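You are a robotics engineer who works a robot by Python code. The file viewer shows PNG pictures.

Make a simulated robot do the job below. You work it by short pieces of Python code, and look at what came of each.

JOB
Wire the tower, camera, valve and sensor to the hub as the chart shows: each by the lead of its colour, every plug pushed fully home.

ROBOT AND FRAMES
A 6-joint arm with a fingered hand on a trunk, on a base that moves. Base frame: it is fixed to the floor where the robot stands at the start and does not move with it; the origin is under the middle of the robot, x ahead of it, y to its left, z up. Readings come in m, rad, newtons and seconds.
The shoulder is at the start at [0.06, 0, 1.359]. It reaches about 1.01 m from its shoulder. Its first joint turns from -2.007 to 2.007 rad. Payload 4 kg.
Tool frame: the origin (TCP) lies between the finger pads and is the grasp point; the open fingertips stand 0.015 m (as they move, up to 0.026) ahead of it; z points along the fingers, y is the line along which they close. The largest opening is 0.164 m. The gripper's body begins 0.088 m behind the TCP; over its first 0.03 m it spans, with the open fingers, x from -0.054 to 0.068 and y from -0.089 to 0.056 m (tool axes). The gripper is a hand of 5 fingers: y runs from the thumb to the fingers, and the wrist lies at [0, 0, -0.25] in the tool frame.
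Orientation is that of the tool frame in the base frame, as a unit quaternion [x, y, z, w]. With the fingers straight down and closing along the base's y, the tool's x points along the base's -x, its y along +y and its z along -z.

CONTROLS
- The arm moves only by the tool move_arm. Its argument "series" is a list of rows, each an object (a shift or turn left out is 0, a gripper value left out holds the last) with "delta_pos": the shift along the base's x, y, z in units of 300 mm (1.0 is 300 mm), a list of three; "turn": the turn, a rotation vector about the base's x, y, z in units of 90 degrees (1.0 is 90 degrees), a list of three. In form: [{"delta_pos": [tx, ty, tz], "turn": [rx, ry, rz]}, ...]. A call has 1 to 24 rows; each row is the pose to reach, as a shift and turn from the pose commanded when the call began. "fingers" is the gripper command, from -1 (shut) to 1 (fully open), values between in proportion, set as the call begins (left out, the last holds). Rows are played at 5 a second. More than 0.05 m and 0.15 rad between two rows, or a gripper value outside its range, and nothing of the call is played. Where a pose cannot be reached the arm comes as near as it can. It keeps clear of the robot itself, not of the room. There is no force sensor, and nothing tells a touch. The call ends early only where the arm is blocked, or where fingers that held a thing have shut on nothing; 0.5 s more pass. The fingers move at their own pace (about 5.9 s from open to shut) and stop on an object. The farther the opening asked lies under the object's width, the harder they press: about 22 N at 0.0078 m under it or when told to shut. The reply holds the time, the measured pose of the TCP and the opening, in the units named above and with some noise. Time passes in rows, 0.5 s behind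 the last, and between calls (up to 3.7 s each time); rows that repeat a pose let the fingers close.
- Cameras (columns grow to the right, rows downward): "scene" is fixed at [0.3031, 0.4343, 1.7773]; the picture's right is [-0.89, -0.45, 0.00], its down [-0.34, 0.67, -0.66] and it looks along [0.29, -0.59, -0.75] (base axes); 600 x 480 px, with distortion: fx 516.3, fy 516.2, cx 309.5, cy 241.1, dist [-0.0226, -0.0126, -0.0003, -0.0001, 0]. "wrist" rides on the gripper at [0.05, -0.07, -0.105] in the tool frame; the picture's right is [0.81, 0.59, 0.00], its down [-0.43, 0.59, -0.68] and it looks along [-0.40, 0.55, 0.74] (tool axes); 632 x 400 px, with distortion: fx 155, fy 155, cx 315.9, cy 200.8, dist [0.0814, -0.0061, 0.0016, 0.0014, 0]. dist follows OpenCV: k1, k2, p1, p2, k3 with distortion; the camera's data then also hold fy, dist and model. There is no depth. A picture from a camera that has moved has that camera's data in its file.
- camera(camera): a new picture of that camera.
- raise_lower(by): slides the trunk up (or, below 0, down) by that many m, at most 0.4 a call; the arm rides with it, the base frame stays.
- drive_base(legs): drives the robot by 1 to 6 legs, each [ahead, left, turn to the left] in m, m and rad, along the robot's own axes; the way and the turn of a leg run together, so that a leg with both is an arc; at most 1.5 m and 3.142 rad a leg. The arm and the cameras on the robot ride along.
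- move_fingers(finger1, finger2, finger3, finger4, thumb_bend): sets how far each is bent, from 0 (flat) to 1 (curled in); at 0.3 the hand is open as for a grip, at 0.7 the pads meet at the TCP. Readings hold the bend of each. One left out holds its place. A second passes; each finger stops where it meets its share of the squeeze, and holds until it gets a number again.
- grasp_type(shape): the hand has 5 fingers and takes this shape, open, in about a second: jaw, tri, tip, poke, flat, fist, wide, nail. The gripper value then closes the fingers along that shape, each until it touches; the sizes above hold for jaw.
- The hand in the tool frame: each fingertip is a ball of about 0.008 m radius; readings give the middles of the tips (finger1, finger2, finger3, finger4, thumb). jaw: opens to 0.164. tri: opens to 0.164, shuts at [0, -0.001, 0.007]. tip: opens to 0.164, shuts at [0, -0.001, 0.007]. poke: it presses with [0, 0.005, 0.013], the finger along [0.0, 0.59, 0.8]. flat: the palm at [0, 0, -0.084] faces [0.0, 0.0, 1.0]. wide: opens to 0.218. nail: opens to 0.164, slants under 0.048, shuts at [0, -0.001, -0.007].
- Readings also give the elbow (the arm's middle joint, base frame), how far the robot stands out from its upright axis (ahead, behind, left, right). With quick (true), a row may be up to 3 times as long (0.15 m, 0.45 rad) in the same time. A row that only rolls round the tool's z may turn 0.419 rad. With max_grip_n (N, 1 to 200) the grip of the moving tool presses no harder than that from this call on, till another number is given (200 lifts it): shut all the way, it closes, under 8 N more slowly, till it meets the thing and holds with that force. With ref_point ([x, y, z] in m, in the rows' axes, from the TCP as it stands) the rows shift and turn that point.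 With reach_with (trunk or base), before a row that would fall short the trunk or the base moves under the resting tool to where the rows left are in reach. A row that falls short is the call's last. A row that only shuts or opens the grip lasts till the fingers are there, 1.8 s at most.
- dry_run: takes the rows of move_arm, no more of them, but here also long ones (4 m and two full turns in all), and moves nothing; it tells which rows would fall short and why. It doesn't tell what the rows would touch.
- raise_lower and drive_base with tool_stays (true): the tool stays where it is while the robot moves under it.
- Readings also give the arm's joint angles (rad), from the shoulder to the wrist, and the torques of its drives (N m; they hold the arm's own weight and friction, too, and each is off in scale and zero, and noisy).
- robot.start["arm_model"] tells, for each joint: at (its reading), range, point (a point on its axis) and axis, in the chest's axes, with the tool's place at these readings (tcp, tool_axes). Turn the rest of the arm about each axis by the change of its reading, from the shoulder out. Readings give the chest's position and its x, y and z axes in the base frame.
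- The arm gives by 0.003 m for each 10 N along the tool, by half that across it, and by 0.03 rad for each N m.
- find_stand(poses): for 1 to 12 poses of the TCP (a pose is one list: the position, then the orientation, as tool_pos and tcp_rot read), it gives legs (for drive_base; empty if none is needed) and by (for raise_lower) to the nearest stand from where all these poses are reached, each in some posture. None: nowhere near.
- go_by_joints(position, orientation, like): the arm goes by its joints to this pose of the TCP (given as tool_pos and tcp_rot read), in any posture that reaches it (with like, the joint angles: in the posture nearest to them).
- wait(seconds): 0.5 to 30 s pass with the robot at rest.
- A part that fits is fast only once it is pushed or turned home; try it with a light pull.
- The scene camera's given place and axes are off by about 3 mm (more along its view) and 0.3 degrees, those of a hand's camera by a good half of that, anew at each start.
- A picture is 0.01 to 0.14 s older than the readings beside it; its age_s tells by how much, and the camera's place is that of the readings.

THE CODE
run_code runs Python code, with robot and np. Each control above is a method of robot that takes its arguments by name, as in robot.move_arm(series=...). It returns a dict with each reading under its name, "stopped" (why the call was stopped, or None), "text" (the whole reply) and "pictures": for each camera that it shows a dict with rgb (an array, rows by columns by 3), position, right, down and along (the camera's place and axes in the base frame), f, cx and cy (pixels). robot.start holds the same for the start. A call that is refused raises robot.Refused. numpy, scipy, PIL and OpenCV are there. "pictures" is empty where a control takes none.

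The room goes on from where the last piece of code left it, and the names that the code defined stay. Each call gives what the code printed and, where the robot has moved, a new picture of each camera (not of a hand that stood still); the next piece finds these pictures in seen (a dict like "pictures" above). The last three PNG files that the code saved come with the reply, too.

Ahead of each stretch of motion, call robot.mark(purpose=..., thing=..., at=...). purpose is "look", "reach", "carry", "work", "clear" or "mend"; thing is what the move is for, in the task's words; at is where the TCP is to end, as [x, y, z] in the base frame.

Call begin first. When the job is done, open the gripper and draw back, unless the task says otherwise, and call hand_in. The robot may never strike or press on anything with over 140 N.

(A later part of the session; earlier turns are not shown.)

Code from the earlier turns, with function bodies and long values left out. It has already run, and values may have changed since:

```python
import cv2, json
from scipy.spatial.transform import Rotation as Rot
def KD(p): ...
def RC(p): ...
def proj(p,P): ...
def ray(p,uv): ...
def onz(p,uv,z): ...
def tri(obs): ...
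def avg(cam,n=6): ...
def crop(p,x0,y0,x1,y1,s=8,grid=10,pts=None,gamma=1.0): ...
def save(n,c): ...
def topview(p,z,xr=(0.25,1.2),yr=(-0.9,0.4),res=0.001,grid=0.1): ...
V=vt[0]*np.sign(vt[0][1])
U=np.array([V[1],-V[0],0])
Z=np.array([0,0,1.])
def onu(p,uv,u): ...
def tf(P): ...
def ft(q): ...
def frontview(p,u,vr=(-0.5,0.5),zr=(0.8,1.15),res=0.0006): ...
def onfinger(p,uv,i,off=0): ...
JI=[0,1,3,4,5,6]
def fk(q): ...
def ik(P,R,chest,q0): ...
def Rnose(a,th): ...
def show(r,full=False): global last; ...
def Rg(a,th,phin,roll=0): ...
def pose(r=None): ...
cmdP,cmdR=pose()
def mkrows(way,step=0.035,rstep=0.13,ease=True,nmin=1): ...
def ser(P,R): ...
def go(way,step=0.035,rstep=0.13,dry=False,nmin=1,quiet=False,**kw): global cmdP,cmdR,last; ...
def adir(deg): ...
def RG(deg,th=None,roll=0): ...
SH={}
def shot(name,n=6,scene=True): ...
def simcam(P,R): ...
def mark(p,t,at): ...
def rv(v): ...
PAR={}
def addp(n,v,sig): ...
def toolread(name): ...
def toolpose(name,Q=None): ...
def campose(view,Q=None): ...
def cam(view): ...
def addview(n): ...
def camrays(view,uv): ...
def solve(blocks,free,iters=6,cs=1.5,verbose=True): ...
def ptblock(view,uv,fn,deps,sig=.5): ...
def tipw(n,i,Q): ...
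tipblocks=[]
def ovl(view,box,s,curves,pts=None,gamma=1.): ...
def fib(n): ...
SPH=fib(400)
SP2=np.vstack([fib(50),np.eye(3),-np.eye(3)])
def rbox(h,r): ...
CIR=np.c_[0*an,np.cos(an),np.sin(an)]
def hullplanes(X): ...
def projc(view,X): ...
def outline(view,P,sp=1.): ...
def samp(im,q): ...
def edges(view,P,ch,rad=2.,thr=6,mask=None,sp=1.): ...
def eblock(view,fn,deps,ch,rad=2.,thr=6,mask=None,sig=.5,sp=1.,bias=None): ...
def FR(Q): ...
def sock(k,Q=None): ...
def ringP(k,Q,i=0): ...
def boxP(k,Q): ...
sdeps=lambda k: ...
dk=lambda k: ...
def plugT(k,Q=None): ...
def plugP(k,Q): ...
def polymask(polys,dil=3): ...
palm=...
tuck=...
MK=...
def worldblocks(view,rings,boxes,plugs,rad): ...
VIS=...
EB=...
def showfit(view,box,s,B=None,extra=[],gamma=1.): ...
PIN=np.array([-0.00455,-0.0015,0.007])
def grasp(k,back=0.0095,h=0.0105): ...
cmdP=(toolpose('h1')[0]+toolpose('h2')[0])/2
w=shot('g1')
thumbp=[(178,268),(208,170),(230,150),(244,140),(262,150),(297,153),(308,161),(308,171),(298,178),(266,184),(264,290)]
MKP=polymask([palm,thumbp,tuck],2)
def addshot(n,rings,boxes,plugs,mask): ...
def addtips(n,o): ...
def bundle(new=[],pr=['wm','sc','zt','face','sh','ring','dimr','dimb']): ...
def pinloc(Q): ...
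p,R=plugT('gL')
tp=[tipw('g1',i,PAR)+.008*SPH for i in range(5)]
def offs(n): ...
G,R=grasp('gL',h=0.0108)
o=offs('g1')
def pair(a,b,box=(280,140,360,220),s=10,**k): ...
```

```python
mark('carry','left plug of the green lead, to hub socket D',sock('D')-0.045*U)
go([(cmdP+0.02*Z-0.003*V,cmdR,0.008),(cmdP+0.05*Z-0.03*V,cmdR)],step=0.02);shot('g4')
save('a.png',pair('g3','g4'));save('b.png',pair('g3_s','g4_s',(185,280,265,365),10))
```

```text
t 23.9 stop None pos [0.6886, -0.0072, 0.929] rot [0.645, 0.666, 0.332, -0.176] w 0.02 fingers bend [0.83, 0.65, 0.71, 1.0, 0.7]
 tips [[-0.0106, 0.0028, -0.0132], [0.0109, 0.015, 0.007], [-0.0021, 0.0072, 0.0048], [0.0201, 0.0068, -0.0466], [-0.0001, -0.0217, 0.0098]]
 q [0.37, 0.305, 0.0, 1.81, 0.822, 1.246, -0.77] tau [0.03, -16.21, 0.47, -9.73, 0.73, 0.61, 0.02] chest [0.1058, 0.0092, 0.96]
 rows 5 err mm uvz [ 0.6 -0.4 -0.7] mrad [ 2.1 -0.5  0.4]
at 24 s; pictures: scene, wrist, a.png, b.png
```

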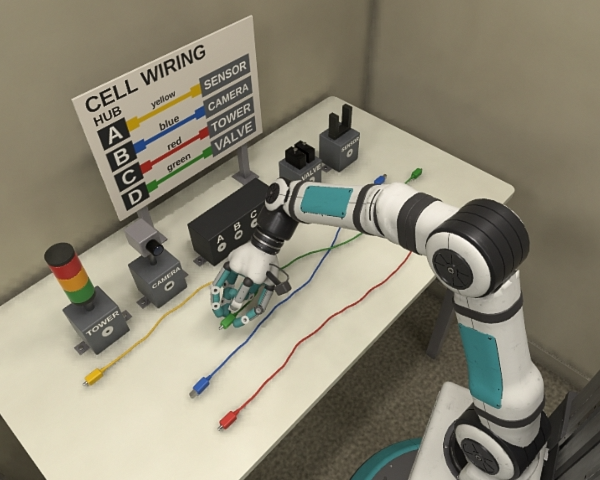

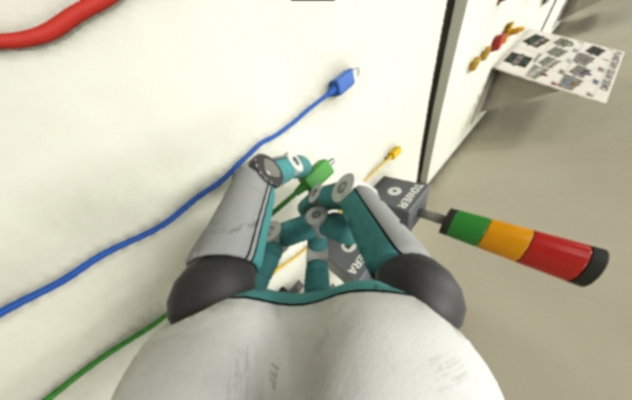

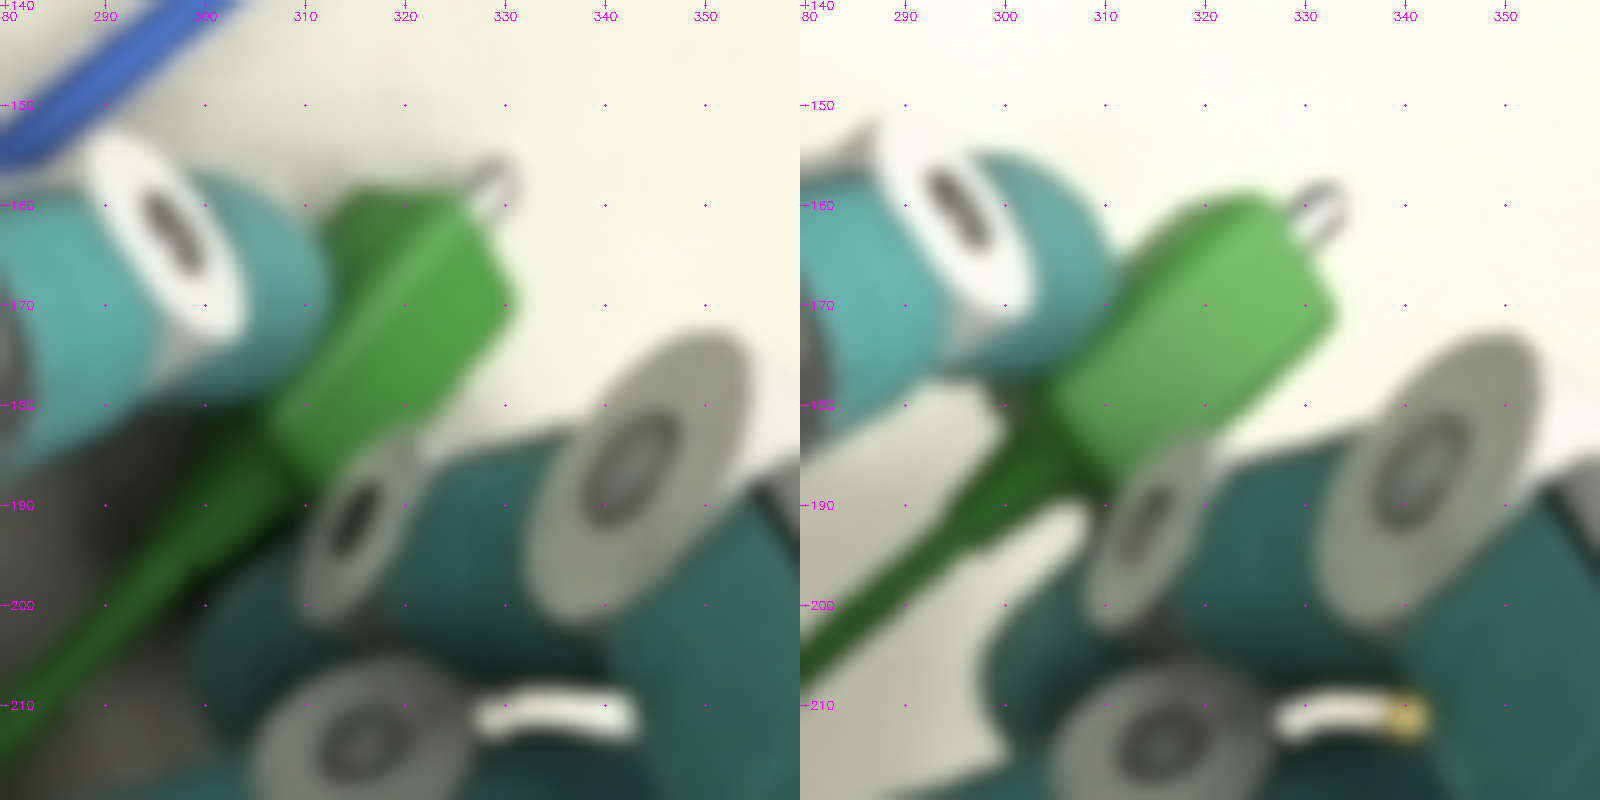

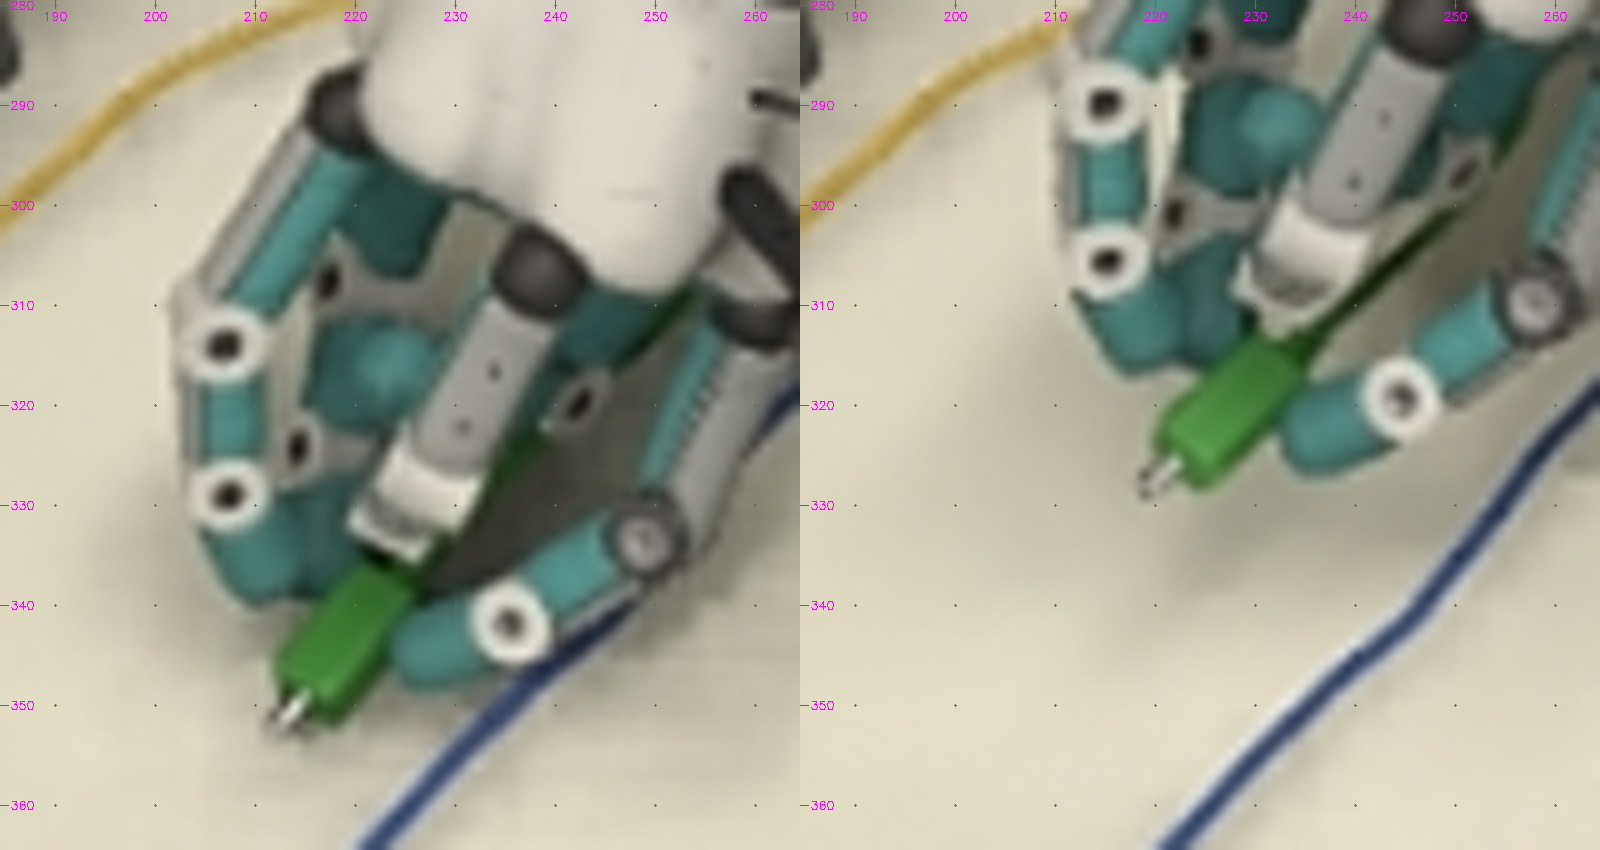

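```python
RN=RG(0).T@np.stack([U,V,Z],1)      # nominal plug axes in the tool frame
PN=PIN+RN@[0.0095,0,-0.0033]
def handT(h,Q=None):
    d=(Q or PAR)[h];return PN+RN@d[:3],RN@Rot.from_euler('ZYX',[d[5],d[4],d[3]]).as_matrix()
def heldP(n,h,loc,Q):
    p,R=toolpose(n,Q);a,B=handT(h,Q);return p+(a+loc@B.T)@R.T
def bodyloc(c,Q): return rbox(Q[dk(c)]/2,.002)
def tipc(Q): return np.array([.015+Q['pin'][0]-Q['pin'][1],0,0])
def fingermask(n,view,extra=0.0015):
    m=np.zeros(SH[view]['rgb'].shape[:2],np.uint8)
    o=outline(view,tipw(n,4,PAR)+(.008+extra)*SPH);cv2.fillPoly(m,[o.round().astype(np.int32)],1)
    if not view.endswith('_s'): m|=polymask([tuck],1)
    return cv2.dilate(m,np.ones((3,3),np.uint8))
HB={}
def fitheld(n,c,init,pinW=None,pinS=None,scene=False,sig=[.004]*3+[.3]*3,h=None,freeT=False):
    h=h or 'H'+n;addp(h,init,sig)
    tp=np.array(SH[n]['r']['fingertips'])
    def fc(Q):
        a,B=handT(h,Q);return np.array([((tp[4]-a)@B[:,1]+(tp[2]-a)@B[:,1])/2/0.0005])
    B0=[(fc,[h])]
    for v,uv,sg in((n,pinW,.25),(n+'_s',pinS,.25)):
        if uv is not None: B0.append(ptblock(v,uv,lambda Q:heldP(n,h,tipc(Q),Q),[h,'T'+n,'pin'],sg))
    fr=[h]+(['T'+n] if freeT else []);WB=EB.get(n,[]) if freeT else []
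    solve(B0,[h],4,cs=50,verbose=False)
    for rad in(3,2,1.3,1.3):
        B=[eblock(v,lambda Q:heldP(n,h,bodyloc(c,Q),Q),[h,'T'+n,dk(c)],c,rad,8,fingermask(n,v),sig=.6,bias='bp') for v in([n,n+'_s'] if scene else [n])]
        sd=solve([b for b in B if b]+B0+WB,fr,5,cs=1.,verbose=False)
    HB[n]=(B,B0);d=PAR[h];a,Bm=handT(h)
    print(h,'mm',(d[:3]*1e3).round(2),'roll,pitch,yaw',np.degrees(d[3:]).round(1),'sd',(sd[h][:3]*1e3).round(2),np.degrees(sd[h][3:]).round(1))
    print(' tips in plug (f1,f2,f3,th)',((tp[[0,1,2,4]]-a)@Bm*1e3).round(1).tolist(),'res',[b[0](PAR).round(1).tolist() for b in B0])
    return h
def showheld(n,c,view=None,box=(290,135,365,210),s=12,extra=[],h=None,gamma=1.):
    view=view or n;h=h or 'H'+n;B=[b for b in HB[n][0]+EB.get(view,[]) if b and b[0].view==view]
    if view.endswith('_s'):
        x,y=proj(cam(view),heldP(n,h,np.zeros(3),PAR))[0].astype(int);box=(x-25,y-25,x+25,y+25);s=18
    return showfit(view,box,s,B,extra=[heldP(n,h,pinloc(PAR) if c!='b' else usbloc(PAR),PAR),heldP(n,h,bodyloc(c,PAR),PAR)]+extra,gamma=gamma)
thumbc=[(186,264),(222,185),(247,158),(262,152),(276,157),(290,151),(304,155),(313,166),(308,178),(275,190),(266,290)]
MKC=polymask([palm,thumbc,tuck],2)
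addshot('g2',['tower'],['tower','camera'],['gL','bL','yL'],MKP);addtips('g2',{1:(211,335.7),4:(230.3,345)})
addshot('g3',['tower'],['tower','camera'],['bL','yL'],MKC);addtips('g3',{1:(211,335.6),4:(228,343.8)})
addshot('g4',['tower'],['tower','camera'],['bL','yL'],MKC);addtips('g4',{1:(218.8,312.5),4:(237,322.5)})
sd=bundle(['g2','g3','g4'],['wm','sc','zt','face','sh','ring','dimr','dimb','Tg2','Tg3','Tg4','PgL','bpW'])
fitheld('g3','g',[0,.005,0,0,0,.17],(328.7,158.2),(213.3,351.2),True)
fitheld('g4','g',[0,.005,0,-.3,0,.1],(331.7,160.4),(219.8,327.7),True)
save('a.png',np.hstack([showheld('g3','g'),showheld('g3','g','g3_s')]));save('b.png',np.hstack([showheld('g4','g'),showheld('g4','g','g4_s')]))
```

```text
median |r| 0.145
wm [ 0.2  2.2  0.3  0.4 -1.5  2.1] [0.5 0.4 0.5 1.3 1.  1.3]
sc [-1.4 -7.2 -6.  -2.3 -3.5 -8.8] [1.6 1.3 1.3 1.3 1.2 1.3]
zt [860.6] [0.7]
face [820.2  -7.9] [0.6 1.3]
sh [44.4] [0.2]
ring [11.8  3.3  0.6] [0.2 1.  0.2]
dimr [30.3 15.1 15.4] [0.3 0.2 0.3]
dimb [28.7 15.  16.1] [0.3 0.2 0.3]
Tg2 [-0.5 -0.1 -1.1 -0.1  0.2 -0.9] [0.3 0.3 0.3 1.  0.9 0.8]
Tg3 [-0.1  0.4 -0.3  0.   0.1  0.2] [0.3 0.3 0.3 1.  0.9 0.9]
Tg4 [-0.  -0.2 -0.2 -0.1 -0.1 -0.2] [0.3 0.3 0.3 1.1 1.  1. ]
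PgL [ 664.4  223.9 1564.5] [ 0.5  0.4 11.8]
bpW [-587.2] [74.4]
Hg3 mm [0.33 5.87 1.13] roll,pitch,yaw [-1.1  1.1 10.2] sd [0.28 0.24 0.4 ] [2.7 1.4 1. ]
 tips in plug (f1,f2,f3,th) [[-27.2, -8.3, 12.7], [1.0, -17.6, 15.6], [-10.5, -14.4, 3.1], [-7.1, 14.3, 0.3]] res [[-0.2], [-0.5, 0.1], [-2.8, 2.0]]
Hg4 mm [0.59 5.81 2.77] roll,pitch,yaw [-17.4  -1.7   4.8] sd [0.23 0.27 0.37] [1.7 1.4 1.1]
 tips in plug (f1,f2,f3,th) [[-27.8, -12.9, 9.4], [3.2, -20.5, 8.4], [-8.9, -13.8, 1.8], [-8.4, 15.6, 2.1]] res [[1.8], [-0.3, -0.1], [-0.4, -0.1]]
at 24 s; pictures: a.png, b.png
```

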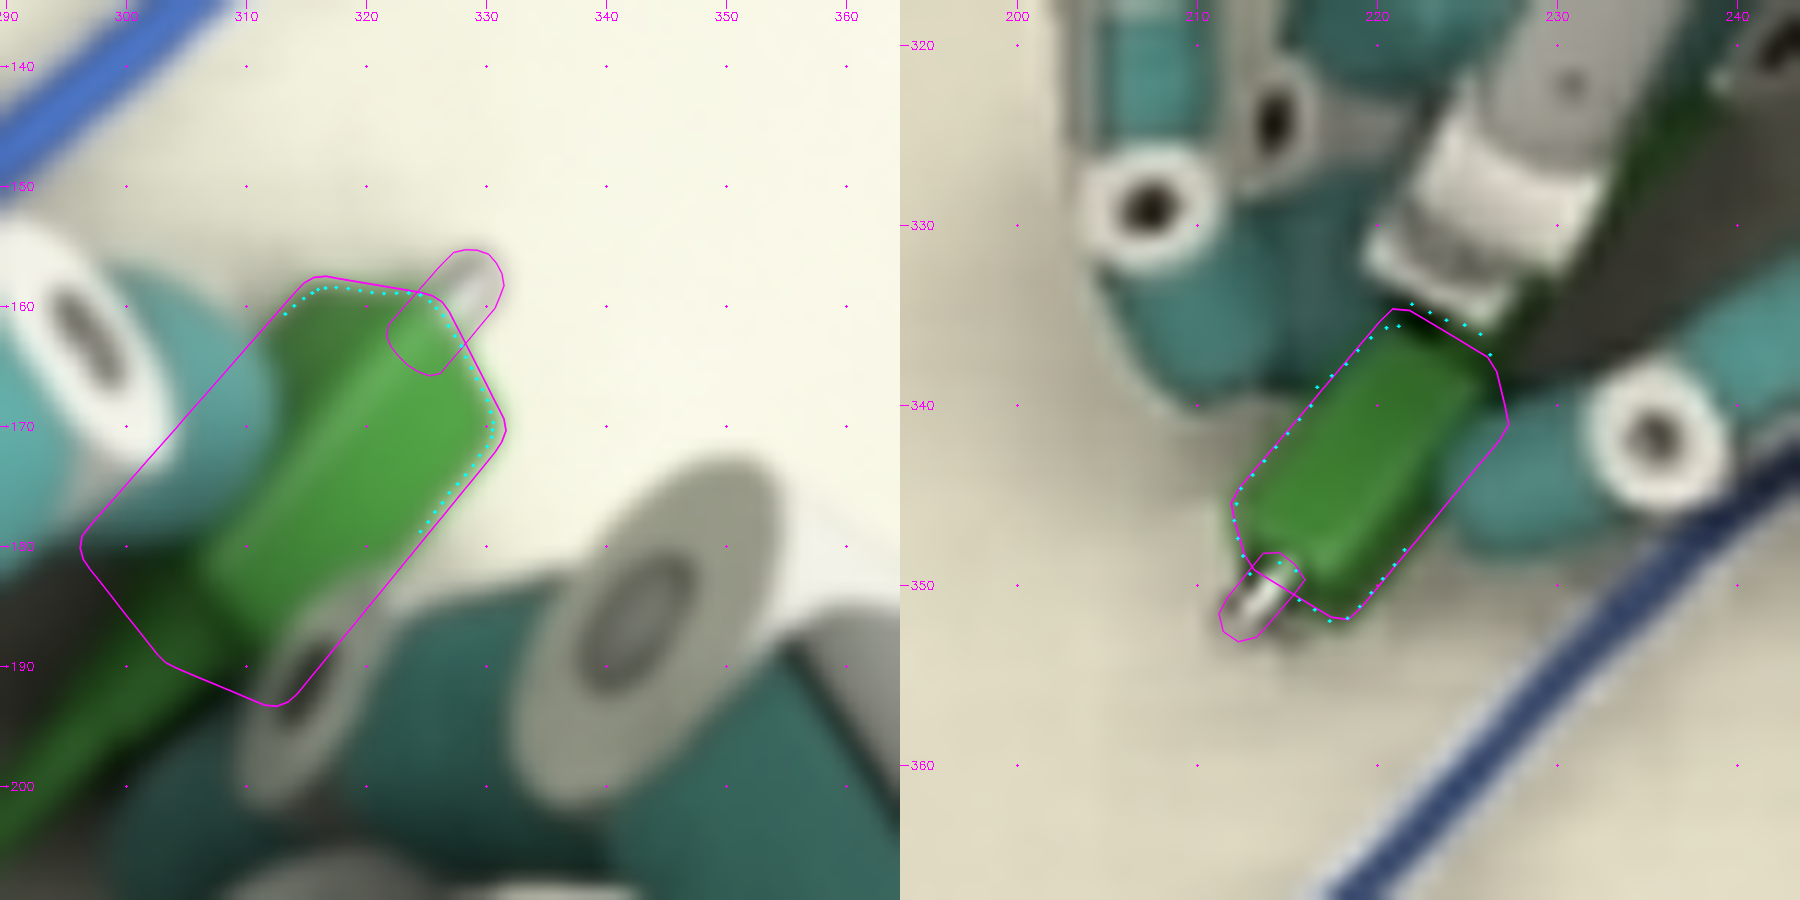

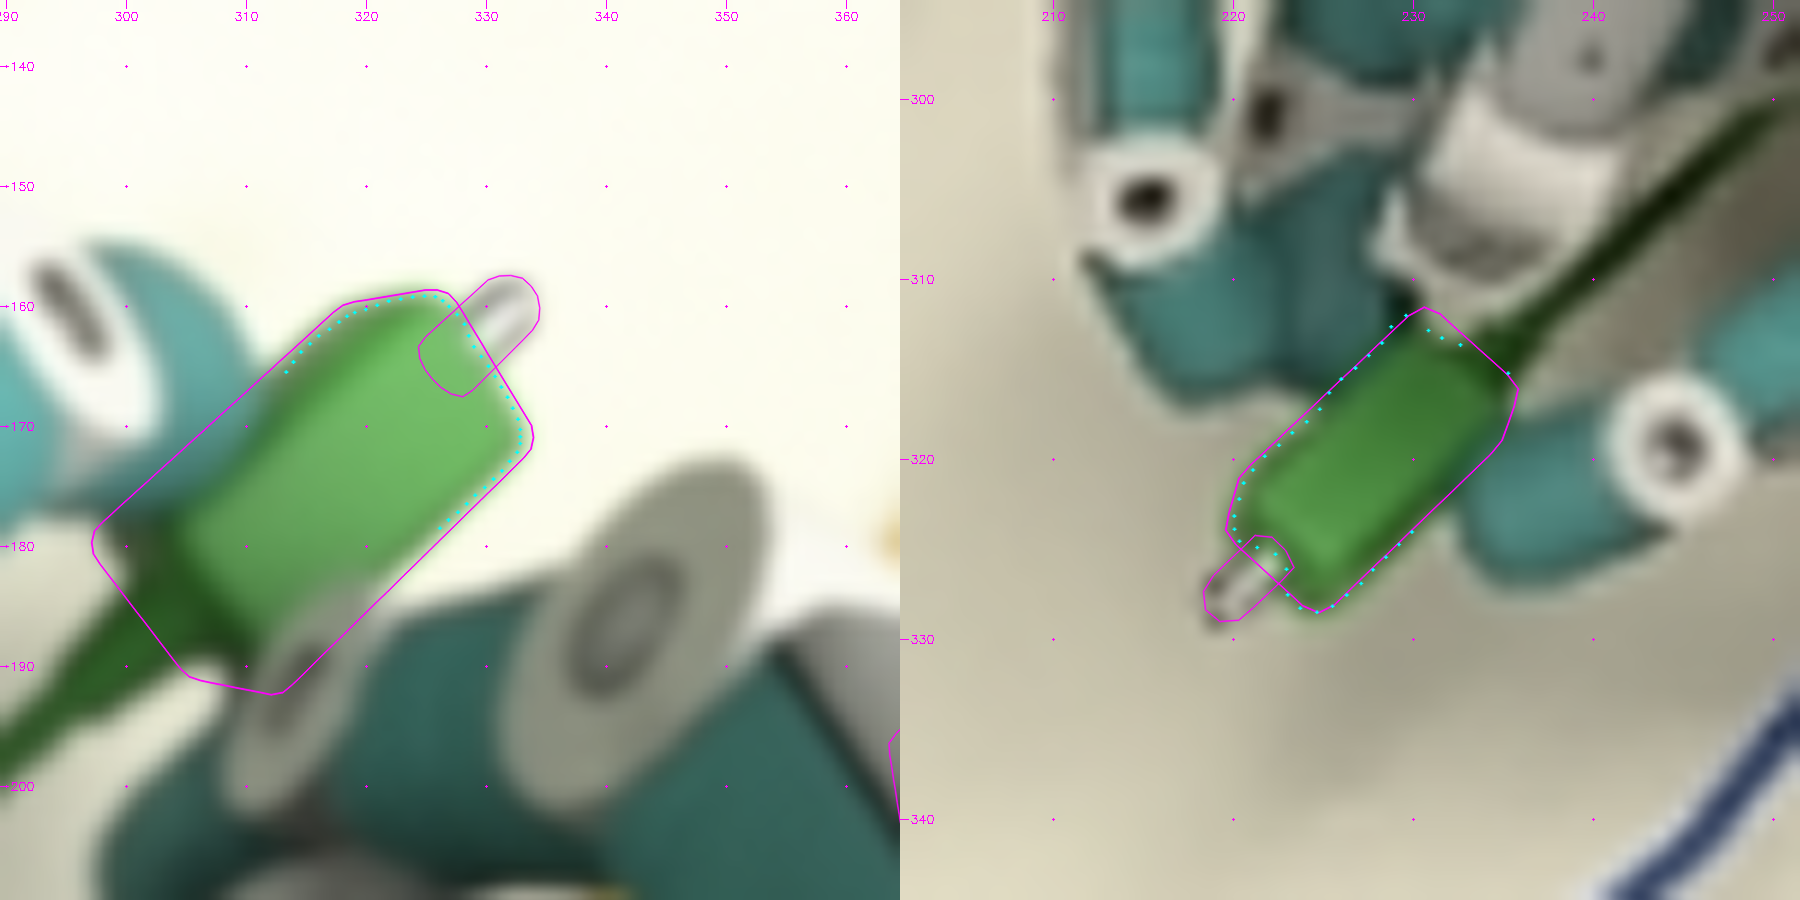

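```python
def tiplen(c): return .015+(PAR['pin'][0] if c!='b' else PAR['usb'][0])
def inspose(h,k,gap,c='g',full=False,R0_=None):
    a,B=handT(h);F=FR(PAR);R=RG(0) if R0_ is None else R0_
    if full: R=F@B.T
    else:
        x=R@B[:,0];ax=np.cross(x,F[:,0]);R=rv(ax/np.linalg.norm(ax)*np.arcsin(np.linalg.norm(ax)))@R
    return sock(k)-gap*F[:,0]-R@(a+B[:,0]*tiplen(c)),R
def qpath(way,**k):
    q=last['joint angles'];P,R=mkrows(way,**k);Qs=[];E=0
    for i in range(len(P)): q,e=ik(P[i],R[i].as_matrix(),np.array(last['chest position']),q);Qs.append(q);E=max(E,e)
    Qs=np.array(Qs);print(len(P),'rows min',Qs.min(0).round(2),'max',Qs.max(0).round(2),'maxstep',np.abs(np.diff(Qs,axis=0)).max().round(2),'err',round(E,4));return E
P,R=inspose('Hg4','D',0.015)
way=[(ft([.715,.11,.94]),RG(40)),(ft([.745,-.02,.925]),RG(3)),(P,R,0.025)]
assert qpath(way)<1e-3
mark('carry','left plug of the green lead, to hub socket D',P)
go(way);shot('g5')
save('a.png',pair('g4','g5',(280,120,380,220),9));save('b.png',crop(SH['g5_s'],230,170,320,260,10))
```

```text
15 rows min [ 0.37  0.06  0.    1.84  0.49  0.26 -0.72] max [0.55 0.28 0.   2.11 0.98 1.19 0.65] maxstep 0.2 err 0.0
t 27.4 stop None pos [0.7148, -0.2948, 0.9155] rot [0.932, -0.027, 0.341, 0.122] w 0.02 fingers bend [0.83, 0.65, 0.71, 1.0, 0.7]
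 tips [[-0.0106, 0.0028, -0.0132], [0.0109, 0.015, 0.007], [-0.0021, 0.0072, 0.0048], [0.0201, 0.0068, -0.0466], [-0.0001, -0.0217, 0.0098]]
 q [0.552, 0.195, 0.0, 1.983, 0.485, 0.26, 0.648] tau [0.66, -14.7, 0.29, -10.13, 0.26, -0.56, -0.07] chest [0.1055, 0.0089, 0.96]
 rows 15 err mm uvz [ 1.2 -1.3  1.3] mrad [-0.4 -3.3 -0.5]
at 27 s; pictures: scene, wrist, a.png, b.png
```

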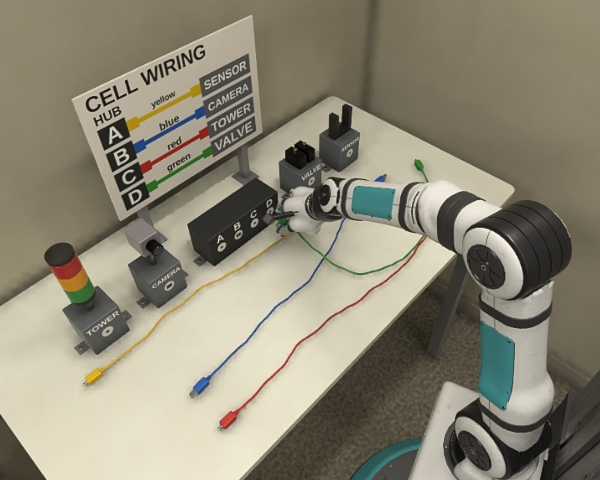

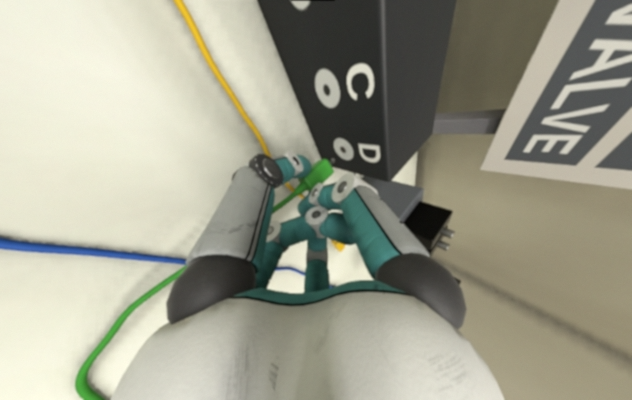

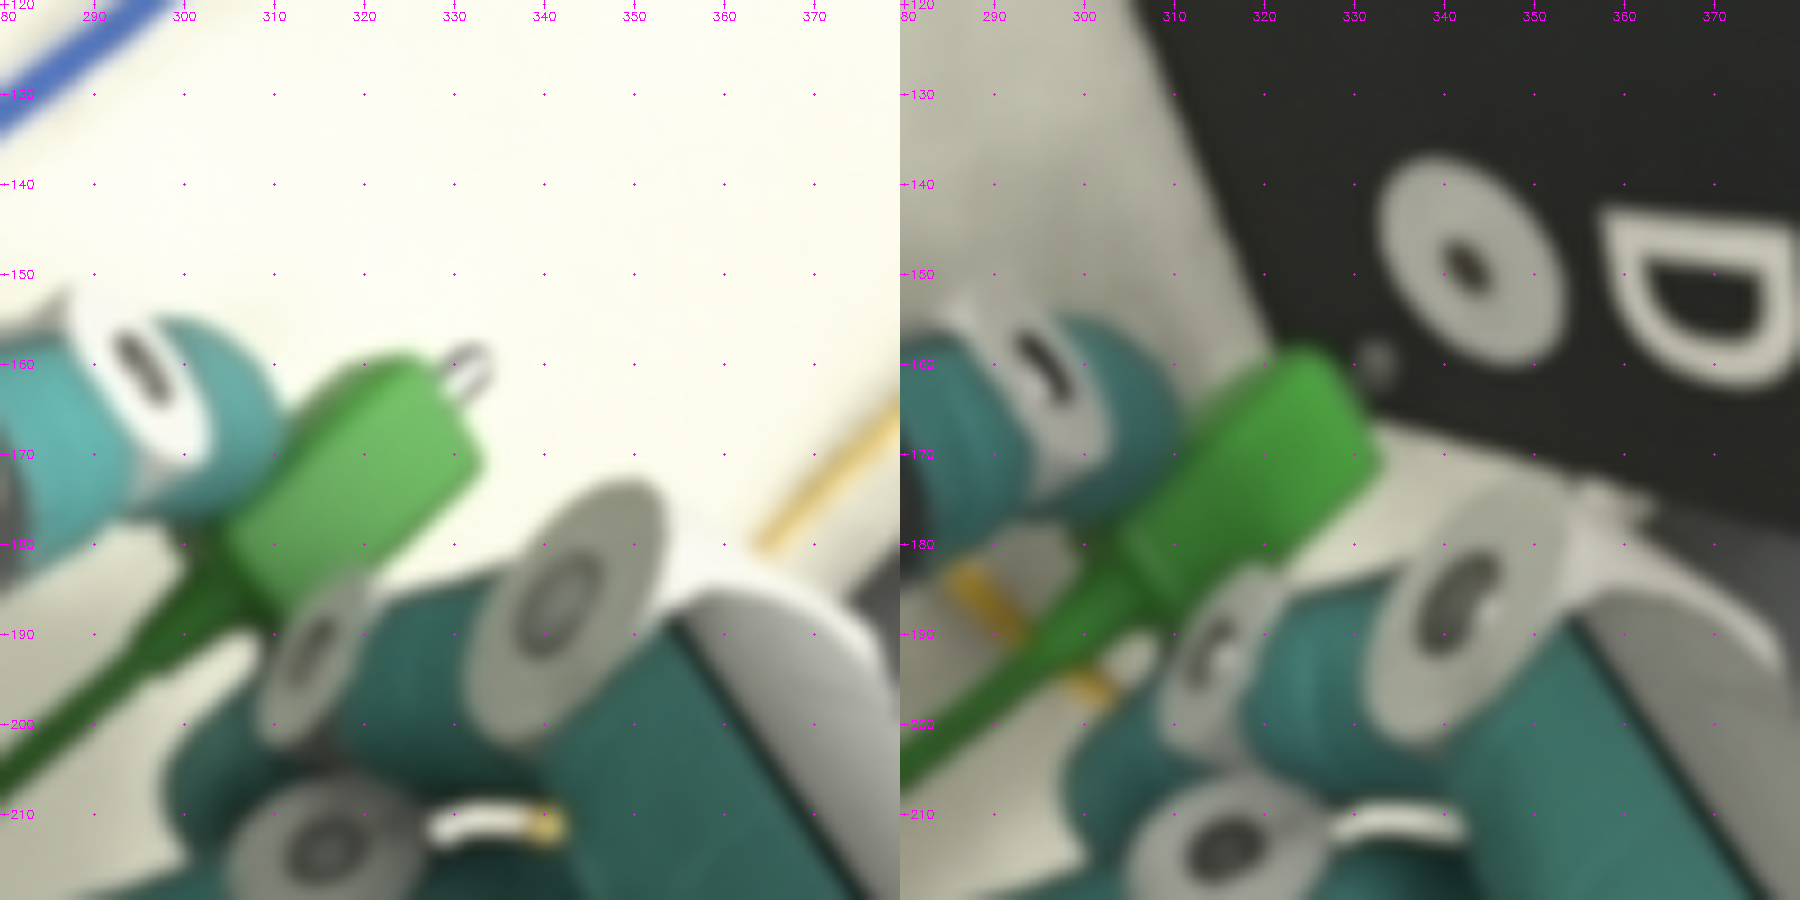

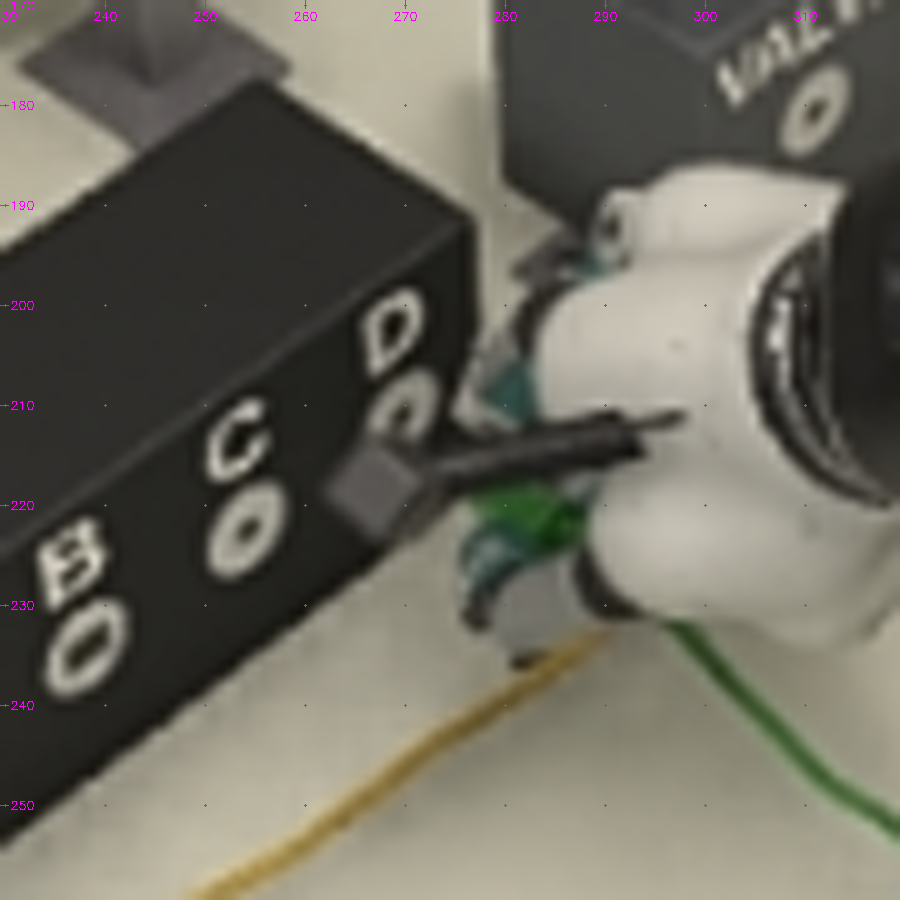

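```python
def boxPc(k,Q,vmax):
    F=FR(Q);X=boxP(k,Q)@F;X[:,1]=np.minimum(X[:,1],vmax);return X@F.T
def worldblocks(view,rings,boxes,plugs,rad):
    m=MK.get(view);B=[]
    for k in rings:
        B.append(eblock(view,lambda Q,k=k:ringP(k,Q),sdeps(k),'w',min(rad,2.5),10,m,sig=.35,bias='br'))
        if k not in('B','camera') and np.linalg.norm(campose(view)[0]-sock(k))<.22: B.append(eblock(view,lambda Q,k=k:ringP(k,Q,1),sdeps(k),'k',1.3,8,m,sig=.4,bias='bh'))
    for k in boxes:
        for vm in [9]+list(campose(view)[0]@V+np.arange(.1,-.06,-.02)):
            if outline(view,boxPc(k,PAR,vm)) is not None: break
        B.append(eblock(view,lambda Q,k=k,vm=vm:boxPc(k,Q,vm),['zt','face','box','v'+k],'k',rad,18,m,sig=.7,sp=3.,bias='bb'))
    for k in plugs: B.append(eblock(view,lambda Q,k=k:plugP(k,Q),['zt',dk(k),'P'+k],k[0],rad,8,m,sig=.6,bias='bp'))
    return [b for b in B if b]
MKH=MKC|polymask([[(296,180),(312,158),(331,153),(338,160),(336,174),(312,195)]],2)
addshot('g5',['B','C','D'],['hub'],[],MKH)
sd=bundle(['g5'],['wm','sc','zt','face','sh','ring','pitch','box','dimr','Tg5','bpW','brW','bhW'])
fitheld('g4','g',[0,.005,0,-.3,0,.1],(331.7,160.4),(219.8,327.7),True)
fitheld('g5','g',PAR['Hg4'].copy(),(331.9,160.2),sig=[.0003]*3+[.02]*3)
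def align(n,h,k,c='g'):
    F=FR(PAR);t=heldP(n,h,np.array([tiplen(c),0,0]),PAR);e=(t-sock(k))@F
    B=F.T@toolpose(n)[1]@handT(h)[1]
    print('tip - socket (in, left, up) mm',(e*1e3).round(2),'yaw,pitch,roll',Rot.from_matrix(B).as_euler('ZYX',degrees=True).round(1),'T',(PAR['T'+n]*1e3).round(1));return e
align('g5','Hg4','D');align('g5','Hg5','D')
save('a.png',showheld('g5','g',box=(280,50,400,200),s=9))
```

```text
median |r| 0.153
wm [-0.   1.9 -0.1  0.7 -1.1  1.9] [0.4 0.3 0.5 1.1 0.9 1.2]
sc [-2.2 -7.4 -6.5 -2.8 -4.1 -8.3] [1.5 1.2 1.2 1.2 1.1 1.2]
zt [860.6] [0.6]
face [820.2  -7.1] [0.5 1.2]
sh [44.4] [0.2]
ring [12.1  3.1  0.6] [0.1 0.2 0.2]
pitch [49.9] [0.1]
box [ 79.1  89.1  73.5 208.5] [0.4 0.3 0.4 0.6]
dimr [30.3 15.1 15.4] [0.3 0.2 0.2]
Tg5 [-0.   0.4 -0.8 -0.3 -0.6 -0.4] [0.5 0.4 0.3 1.1 1.1 1. ]
bpW [-588.2] [74.]
brW [184.1] [48.4]
bhW [-89.1] [220.3]
Hg4 mm [0.24 6.12 2.71] roll,pitch,yaw [-16.9  -1.8   4.5] sd [0.23 0.27 0.36] [1.8 1.3 1. ]
 tips in plug (f1,f2,f3,th) [[-27.4, -13.2, 9.5], [3.6, -20.7, 8.6], [-8.5, -14.2, 1.9], [-8.2, 15.2, 1.9]] res [[1.1], [-0.2, -0.0], [-0.5, -0.1]]
Hg5 mm [0.64 6.45 2.74] roll,pitch,yaw [-17.2  -1.8   3.9] sd [0.19 0.19 0.23] [1.  0.8 0.7]
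 tips in plug (f1,f2,f3,th) [[-27.7, -13.9, 9.2], [3.4, -21.0, 8.4], [-8.8, -14.5, 1.7], [-8.7, 14.9, 1.9]] res [[0.3], [0.2, -0.4]]
tip - socket (in, left, up) mm [-14.31  -0.3    0.37] yaw,pitch,roll [ -0.3  -0.1 -16.9] T [-0.   0.4 -0.8 -0.3 -0.6 -0.4]
tip - socket (in, left, up) mm [-13.89  -0.28   0.4 ] yaw,pitch,roll [ -0.9  -0.2 -17.3] T [-0.   0.4 -0.8 -0.3 -0.6 -0.4]
at 27 s; pictures: a.png
```

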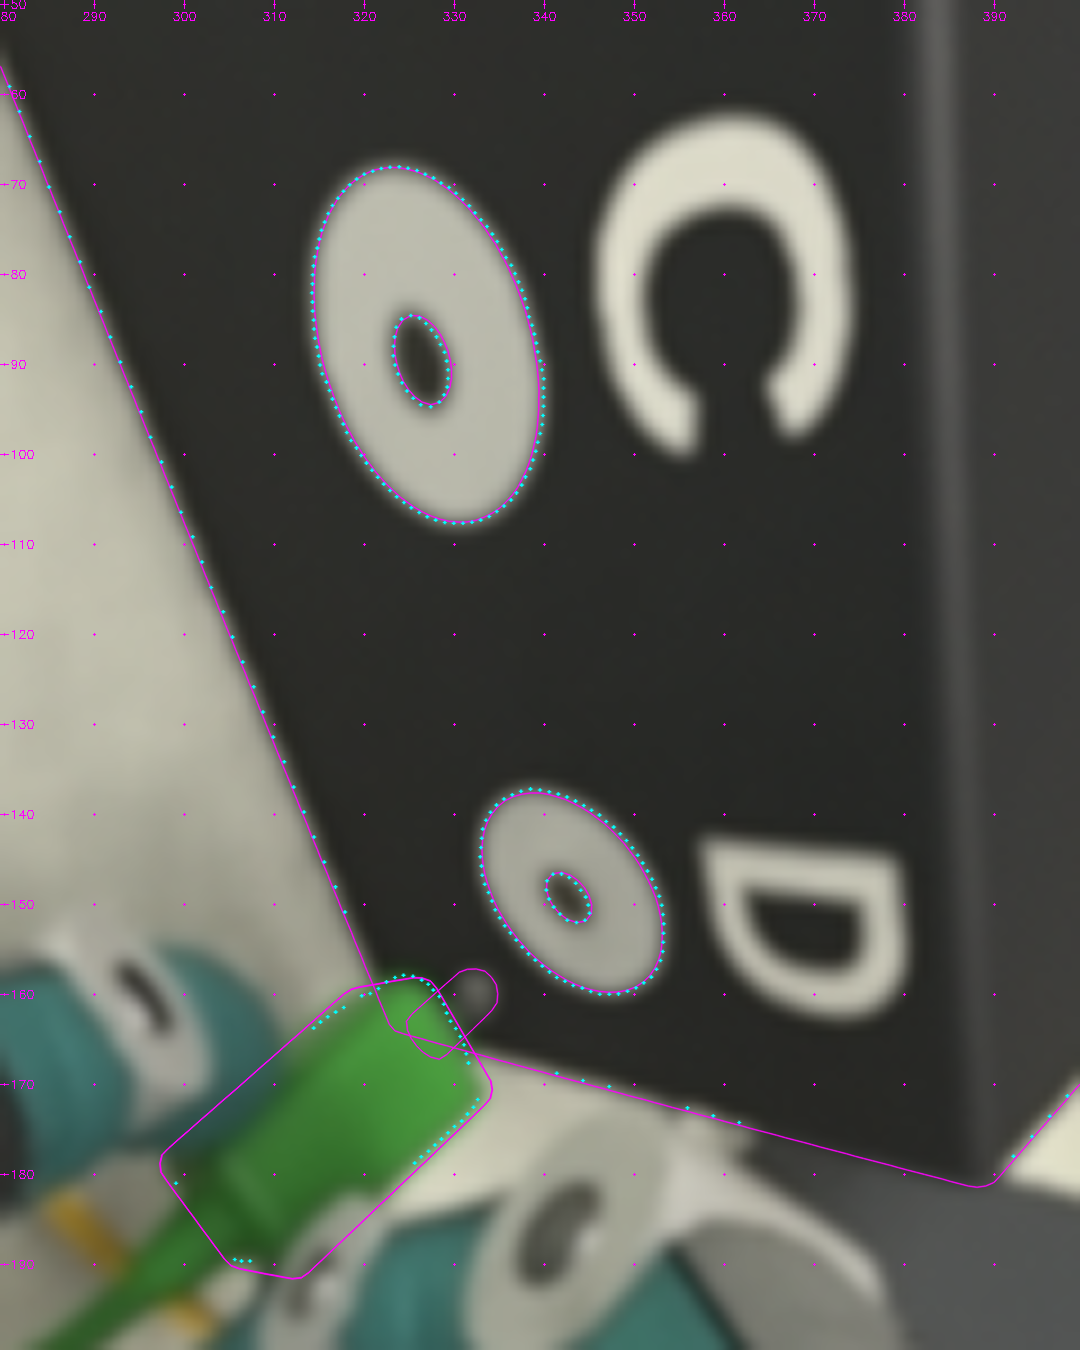

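```python
def adv(d,step=0.004,**k): return go([(cmdP+FR(PAR)@np.array(d),cmdR)],step=step,**k)
e=align('g5','Hg5','D')
mark('work','push the green plug into hub socket D',cmdP+FR(PAR)@[0.025,0,0])
adv([-e[0]-0.0015,-e[1],-e[2]]);shot('g6')
addshot('g6',['B','C','D'],['hub'],[],MKH);e=align('g6','Hg5','D')
HB['g6']=([],[]);save('a.png',np.hstack([crop(SH['g6'],290,135,365,210,12),showheld('g6','g',h='Hg5')]))
```

```text
tip - socket (in, left, up) mm [-13.89  -0.28   0.4 ] yaw,pitch,roll [ -0.9  -0.2 -17.3] T [-0.   0.4 -0.8 -0.3 -0.6 -0.4]
t 28.7 stop None pos [0.7271, -0.2962, 0.9138] rot [0.932, -0.026, 0.34, 0.122] w 0.02 fingers bend [0.83, 0.65, 0.71, 1.0, 0.7]
 tips [[-0.0106, 0.0028, -0.0132], [0.0109, 0.015, 0.007], [-0.0021, 0.0072, 0.0048], [0.0201, 0.0068, -0.0466], [-0.0001, -0.0217, 0.0098]]
 q [0.543, 0.227, 0.0, 1.946, 0.449, 0.264, 0.693] tau [-0.17, -15.7, 0.24, -10.28, 0.02, -0.68, 0.09] chest [0.1056, 0.0089, 0.96]
 rows 4 err mm uvz [ 1.1  0.6 -0. ] mrad [-1.  -1.2  1.2]
tip - socket (in, left, up) mm [-1.61  0.87 -0.82] yaw,pitch,roll [ -1.   -0.2 -17.2] T [-0.2 -0.5 -0.4 -0.2 -1.1 -0.9]
at 29 s; pictures: scene, wrist, a.png
```

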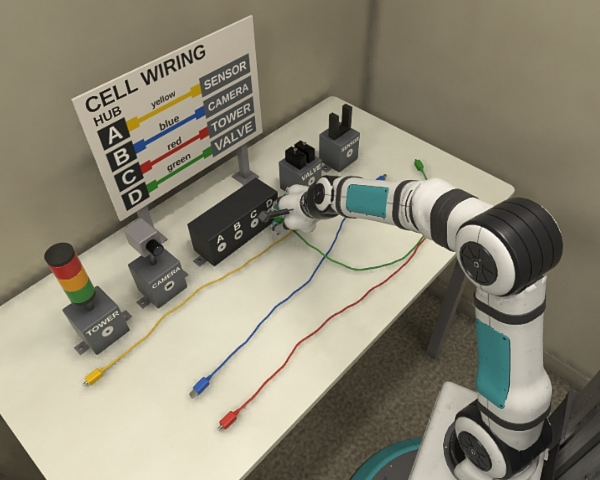

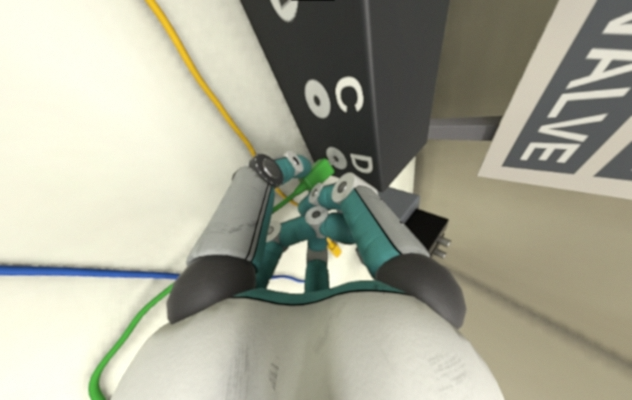

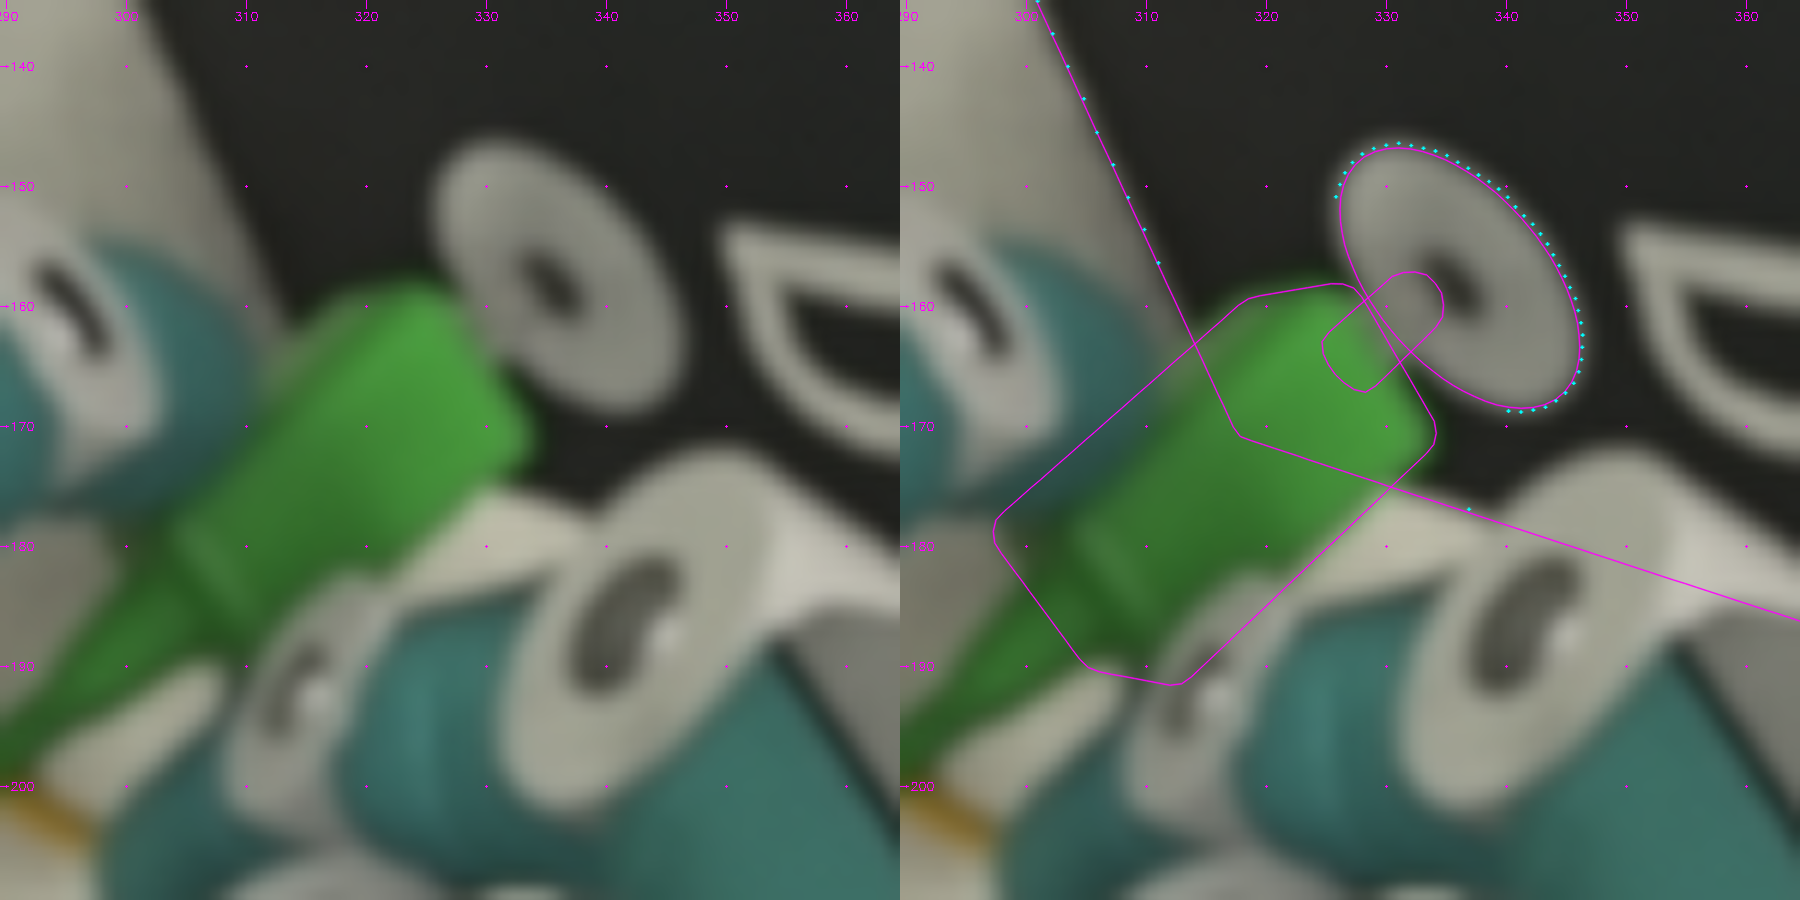

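```python
def force(r,r0):
    q=np.array(r['joint angles']);p,R,_=fk(q);J=[]
    for i in JI:
        q2=q.copy();q2[i]+=1e-5;J.append((fk(q2)[0]-p)/1e-5)
    w=1/np.array([.3,.4,.3,.15,.12,.05]);dt=(np.array(r['joint torques'])-r0['joint torques'])[JI]
    return (np.linalg.lstsq(np.array(J)*w[:,None],dt*w,rcond=None)[0]@FR(PAR)).round(1)
def slide(e,depth,step=0.002):
    F=FR(PAR);return go([(cmdP+F@[max(0,-e[0]),-e[1],-e[2]],cmdR),(cmdP+F@[-e[0]+depth,-e[1],-e[2]],cmdR)],step=step)
slide(e,0.007);shot('g7');print('F',force(last,SH['g6']['r']))
addshot('g7',['B','C','D'],['hub'],[],MKH);e=align('g7','Hg5','D')
HB['g7']=([],[]);save('a.png',np.hstack([crop(SH['g7'],290,135,365,210,12),showheld('g7','g',h='Hg5')]))
```

```text
t 30.0 stop None pos [0.735, -0.3002, 0.9154] rot [0.932, -0.026, 0.34, 0.122] w 0.0201 fingers bend [0.83, 0.65, 0.71, 1.0, 0.7]
 tips [[-0.0106, 0.0028, -0.0132], [0.0109, 0.015, 0.007], [-0.003, 0.0063, 0.0045], [0.0201, 0.0068, -0.0466], [-0.0001, -0.0217, 0.0098]]
 q [0.539, 0.244, 0.0, 1.92, 0.431, 0.271, 0.712] tau [0.19, -16.0, 0.25, -11.07, 0.26, -1.18, 0.06] chest [0.1054, 0.009, 0.96]
 rows 5 err mm uvz [ 1.1 -0.1  0.8] mrad [-1.  -1.2  1.2]
F [ 2.1 -0.9  0.2]
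tip - socket (in, left, up) mm [ 5.6   0.26 -0.09] yaw,pitch,roll [ -1.   -0.1 -17.3] T [-1.4  0.9 -1.1 -1.1 -1.1  0.4]
at 30 s; pictures: scene, wrist, a.png
```

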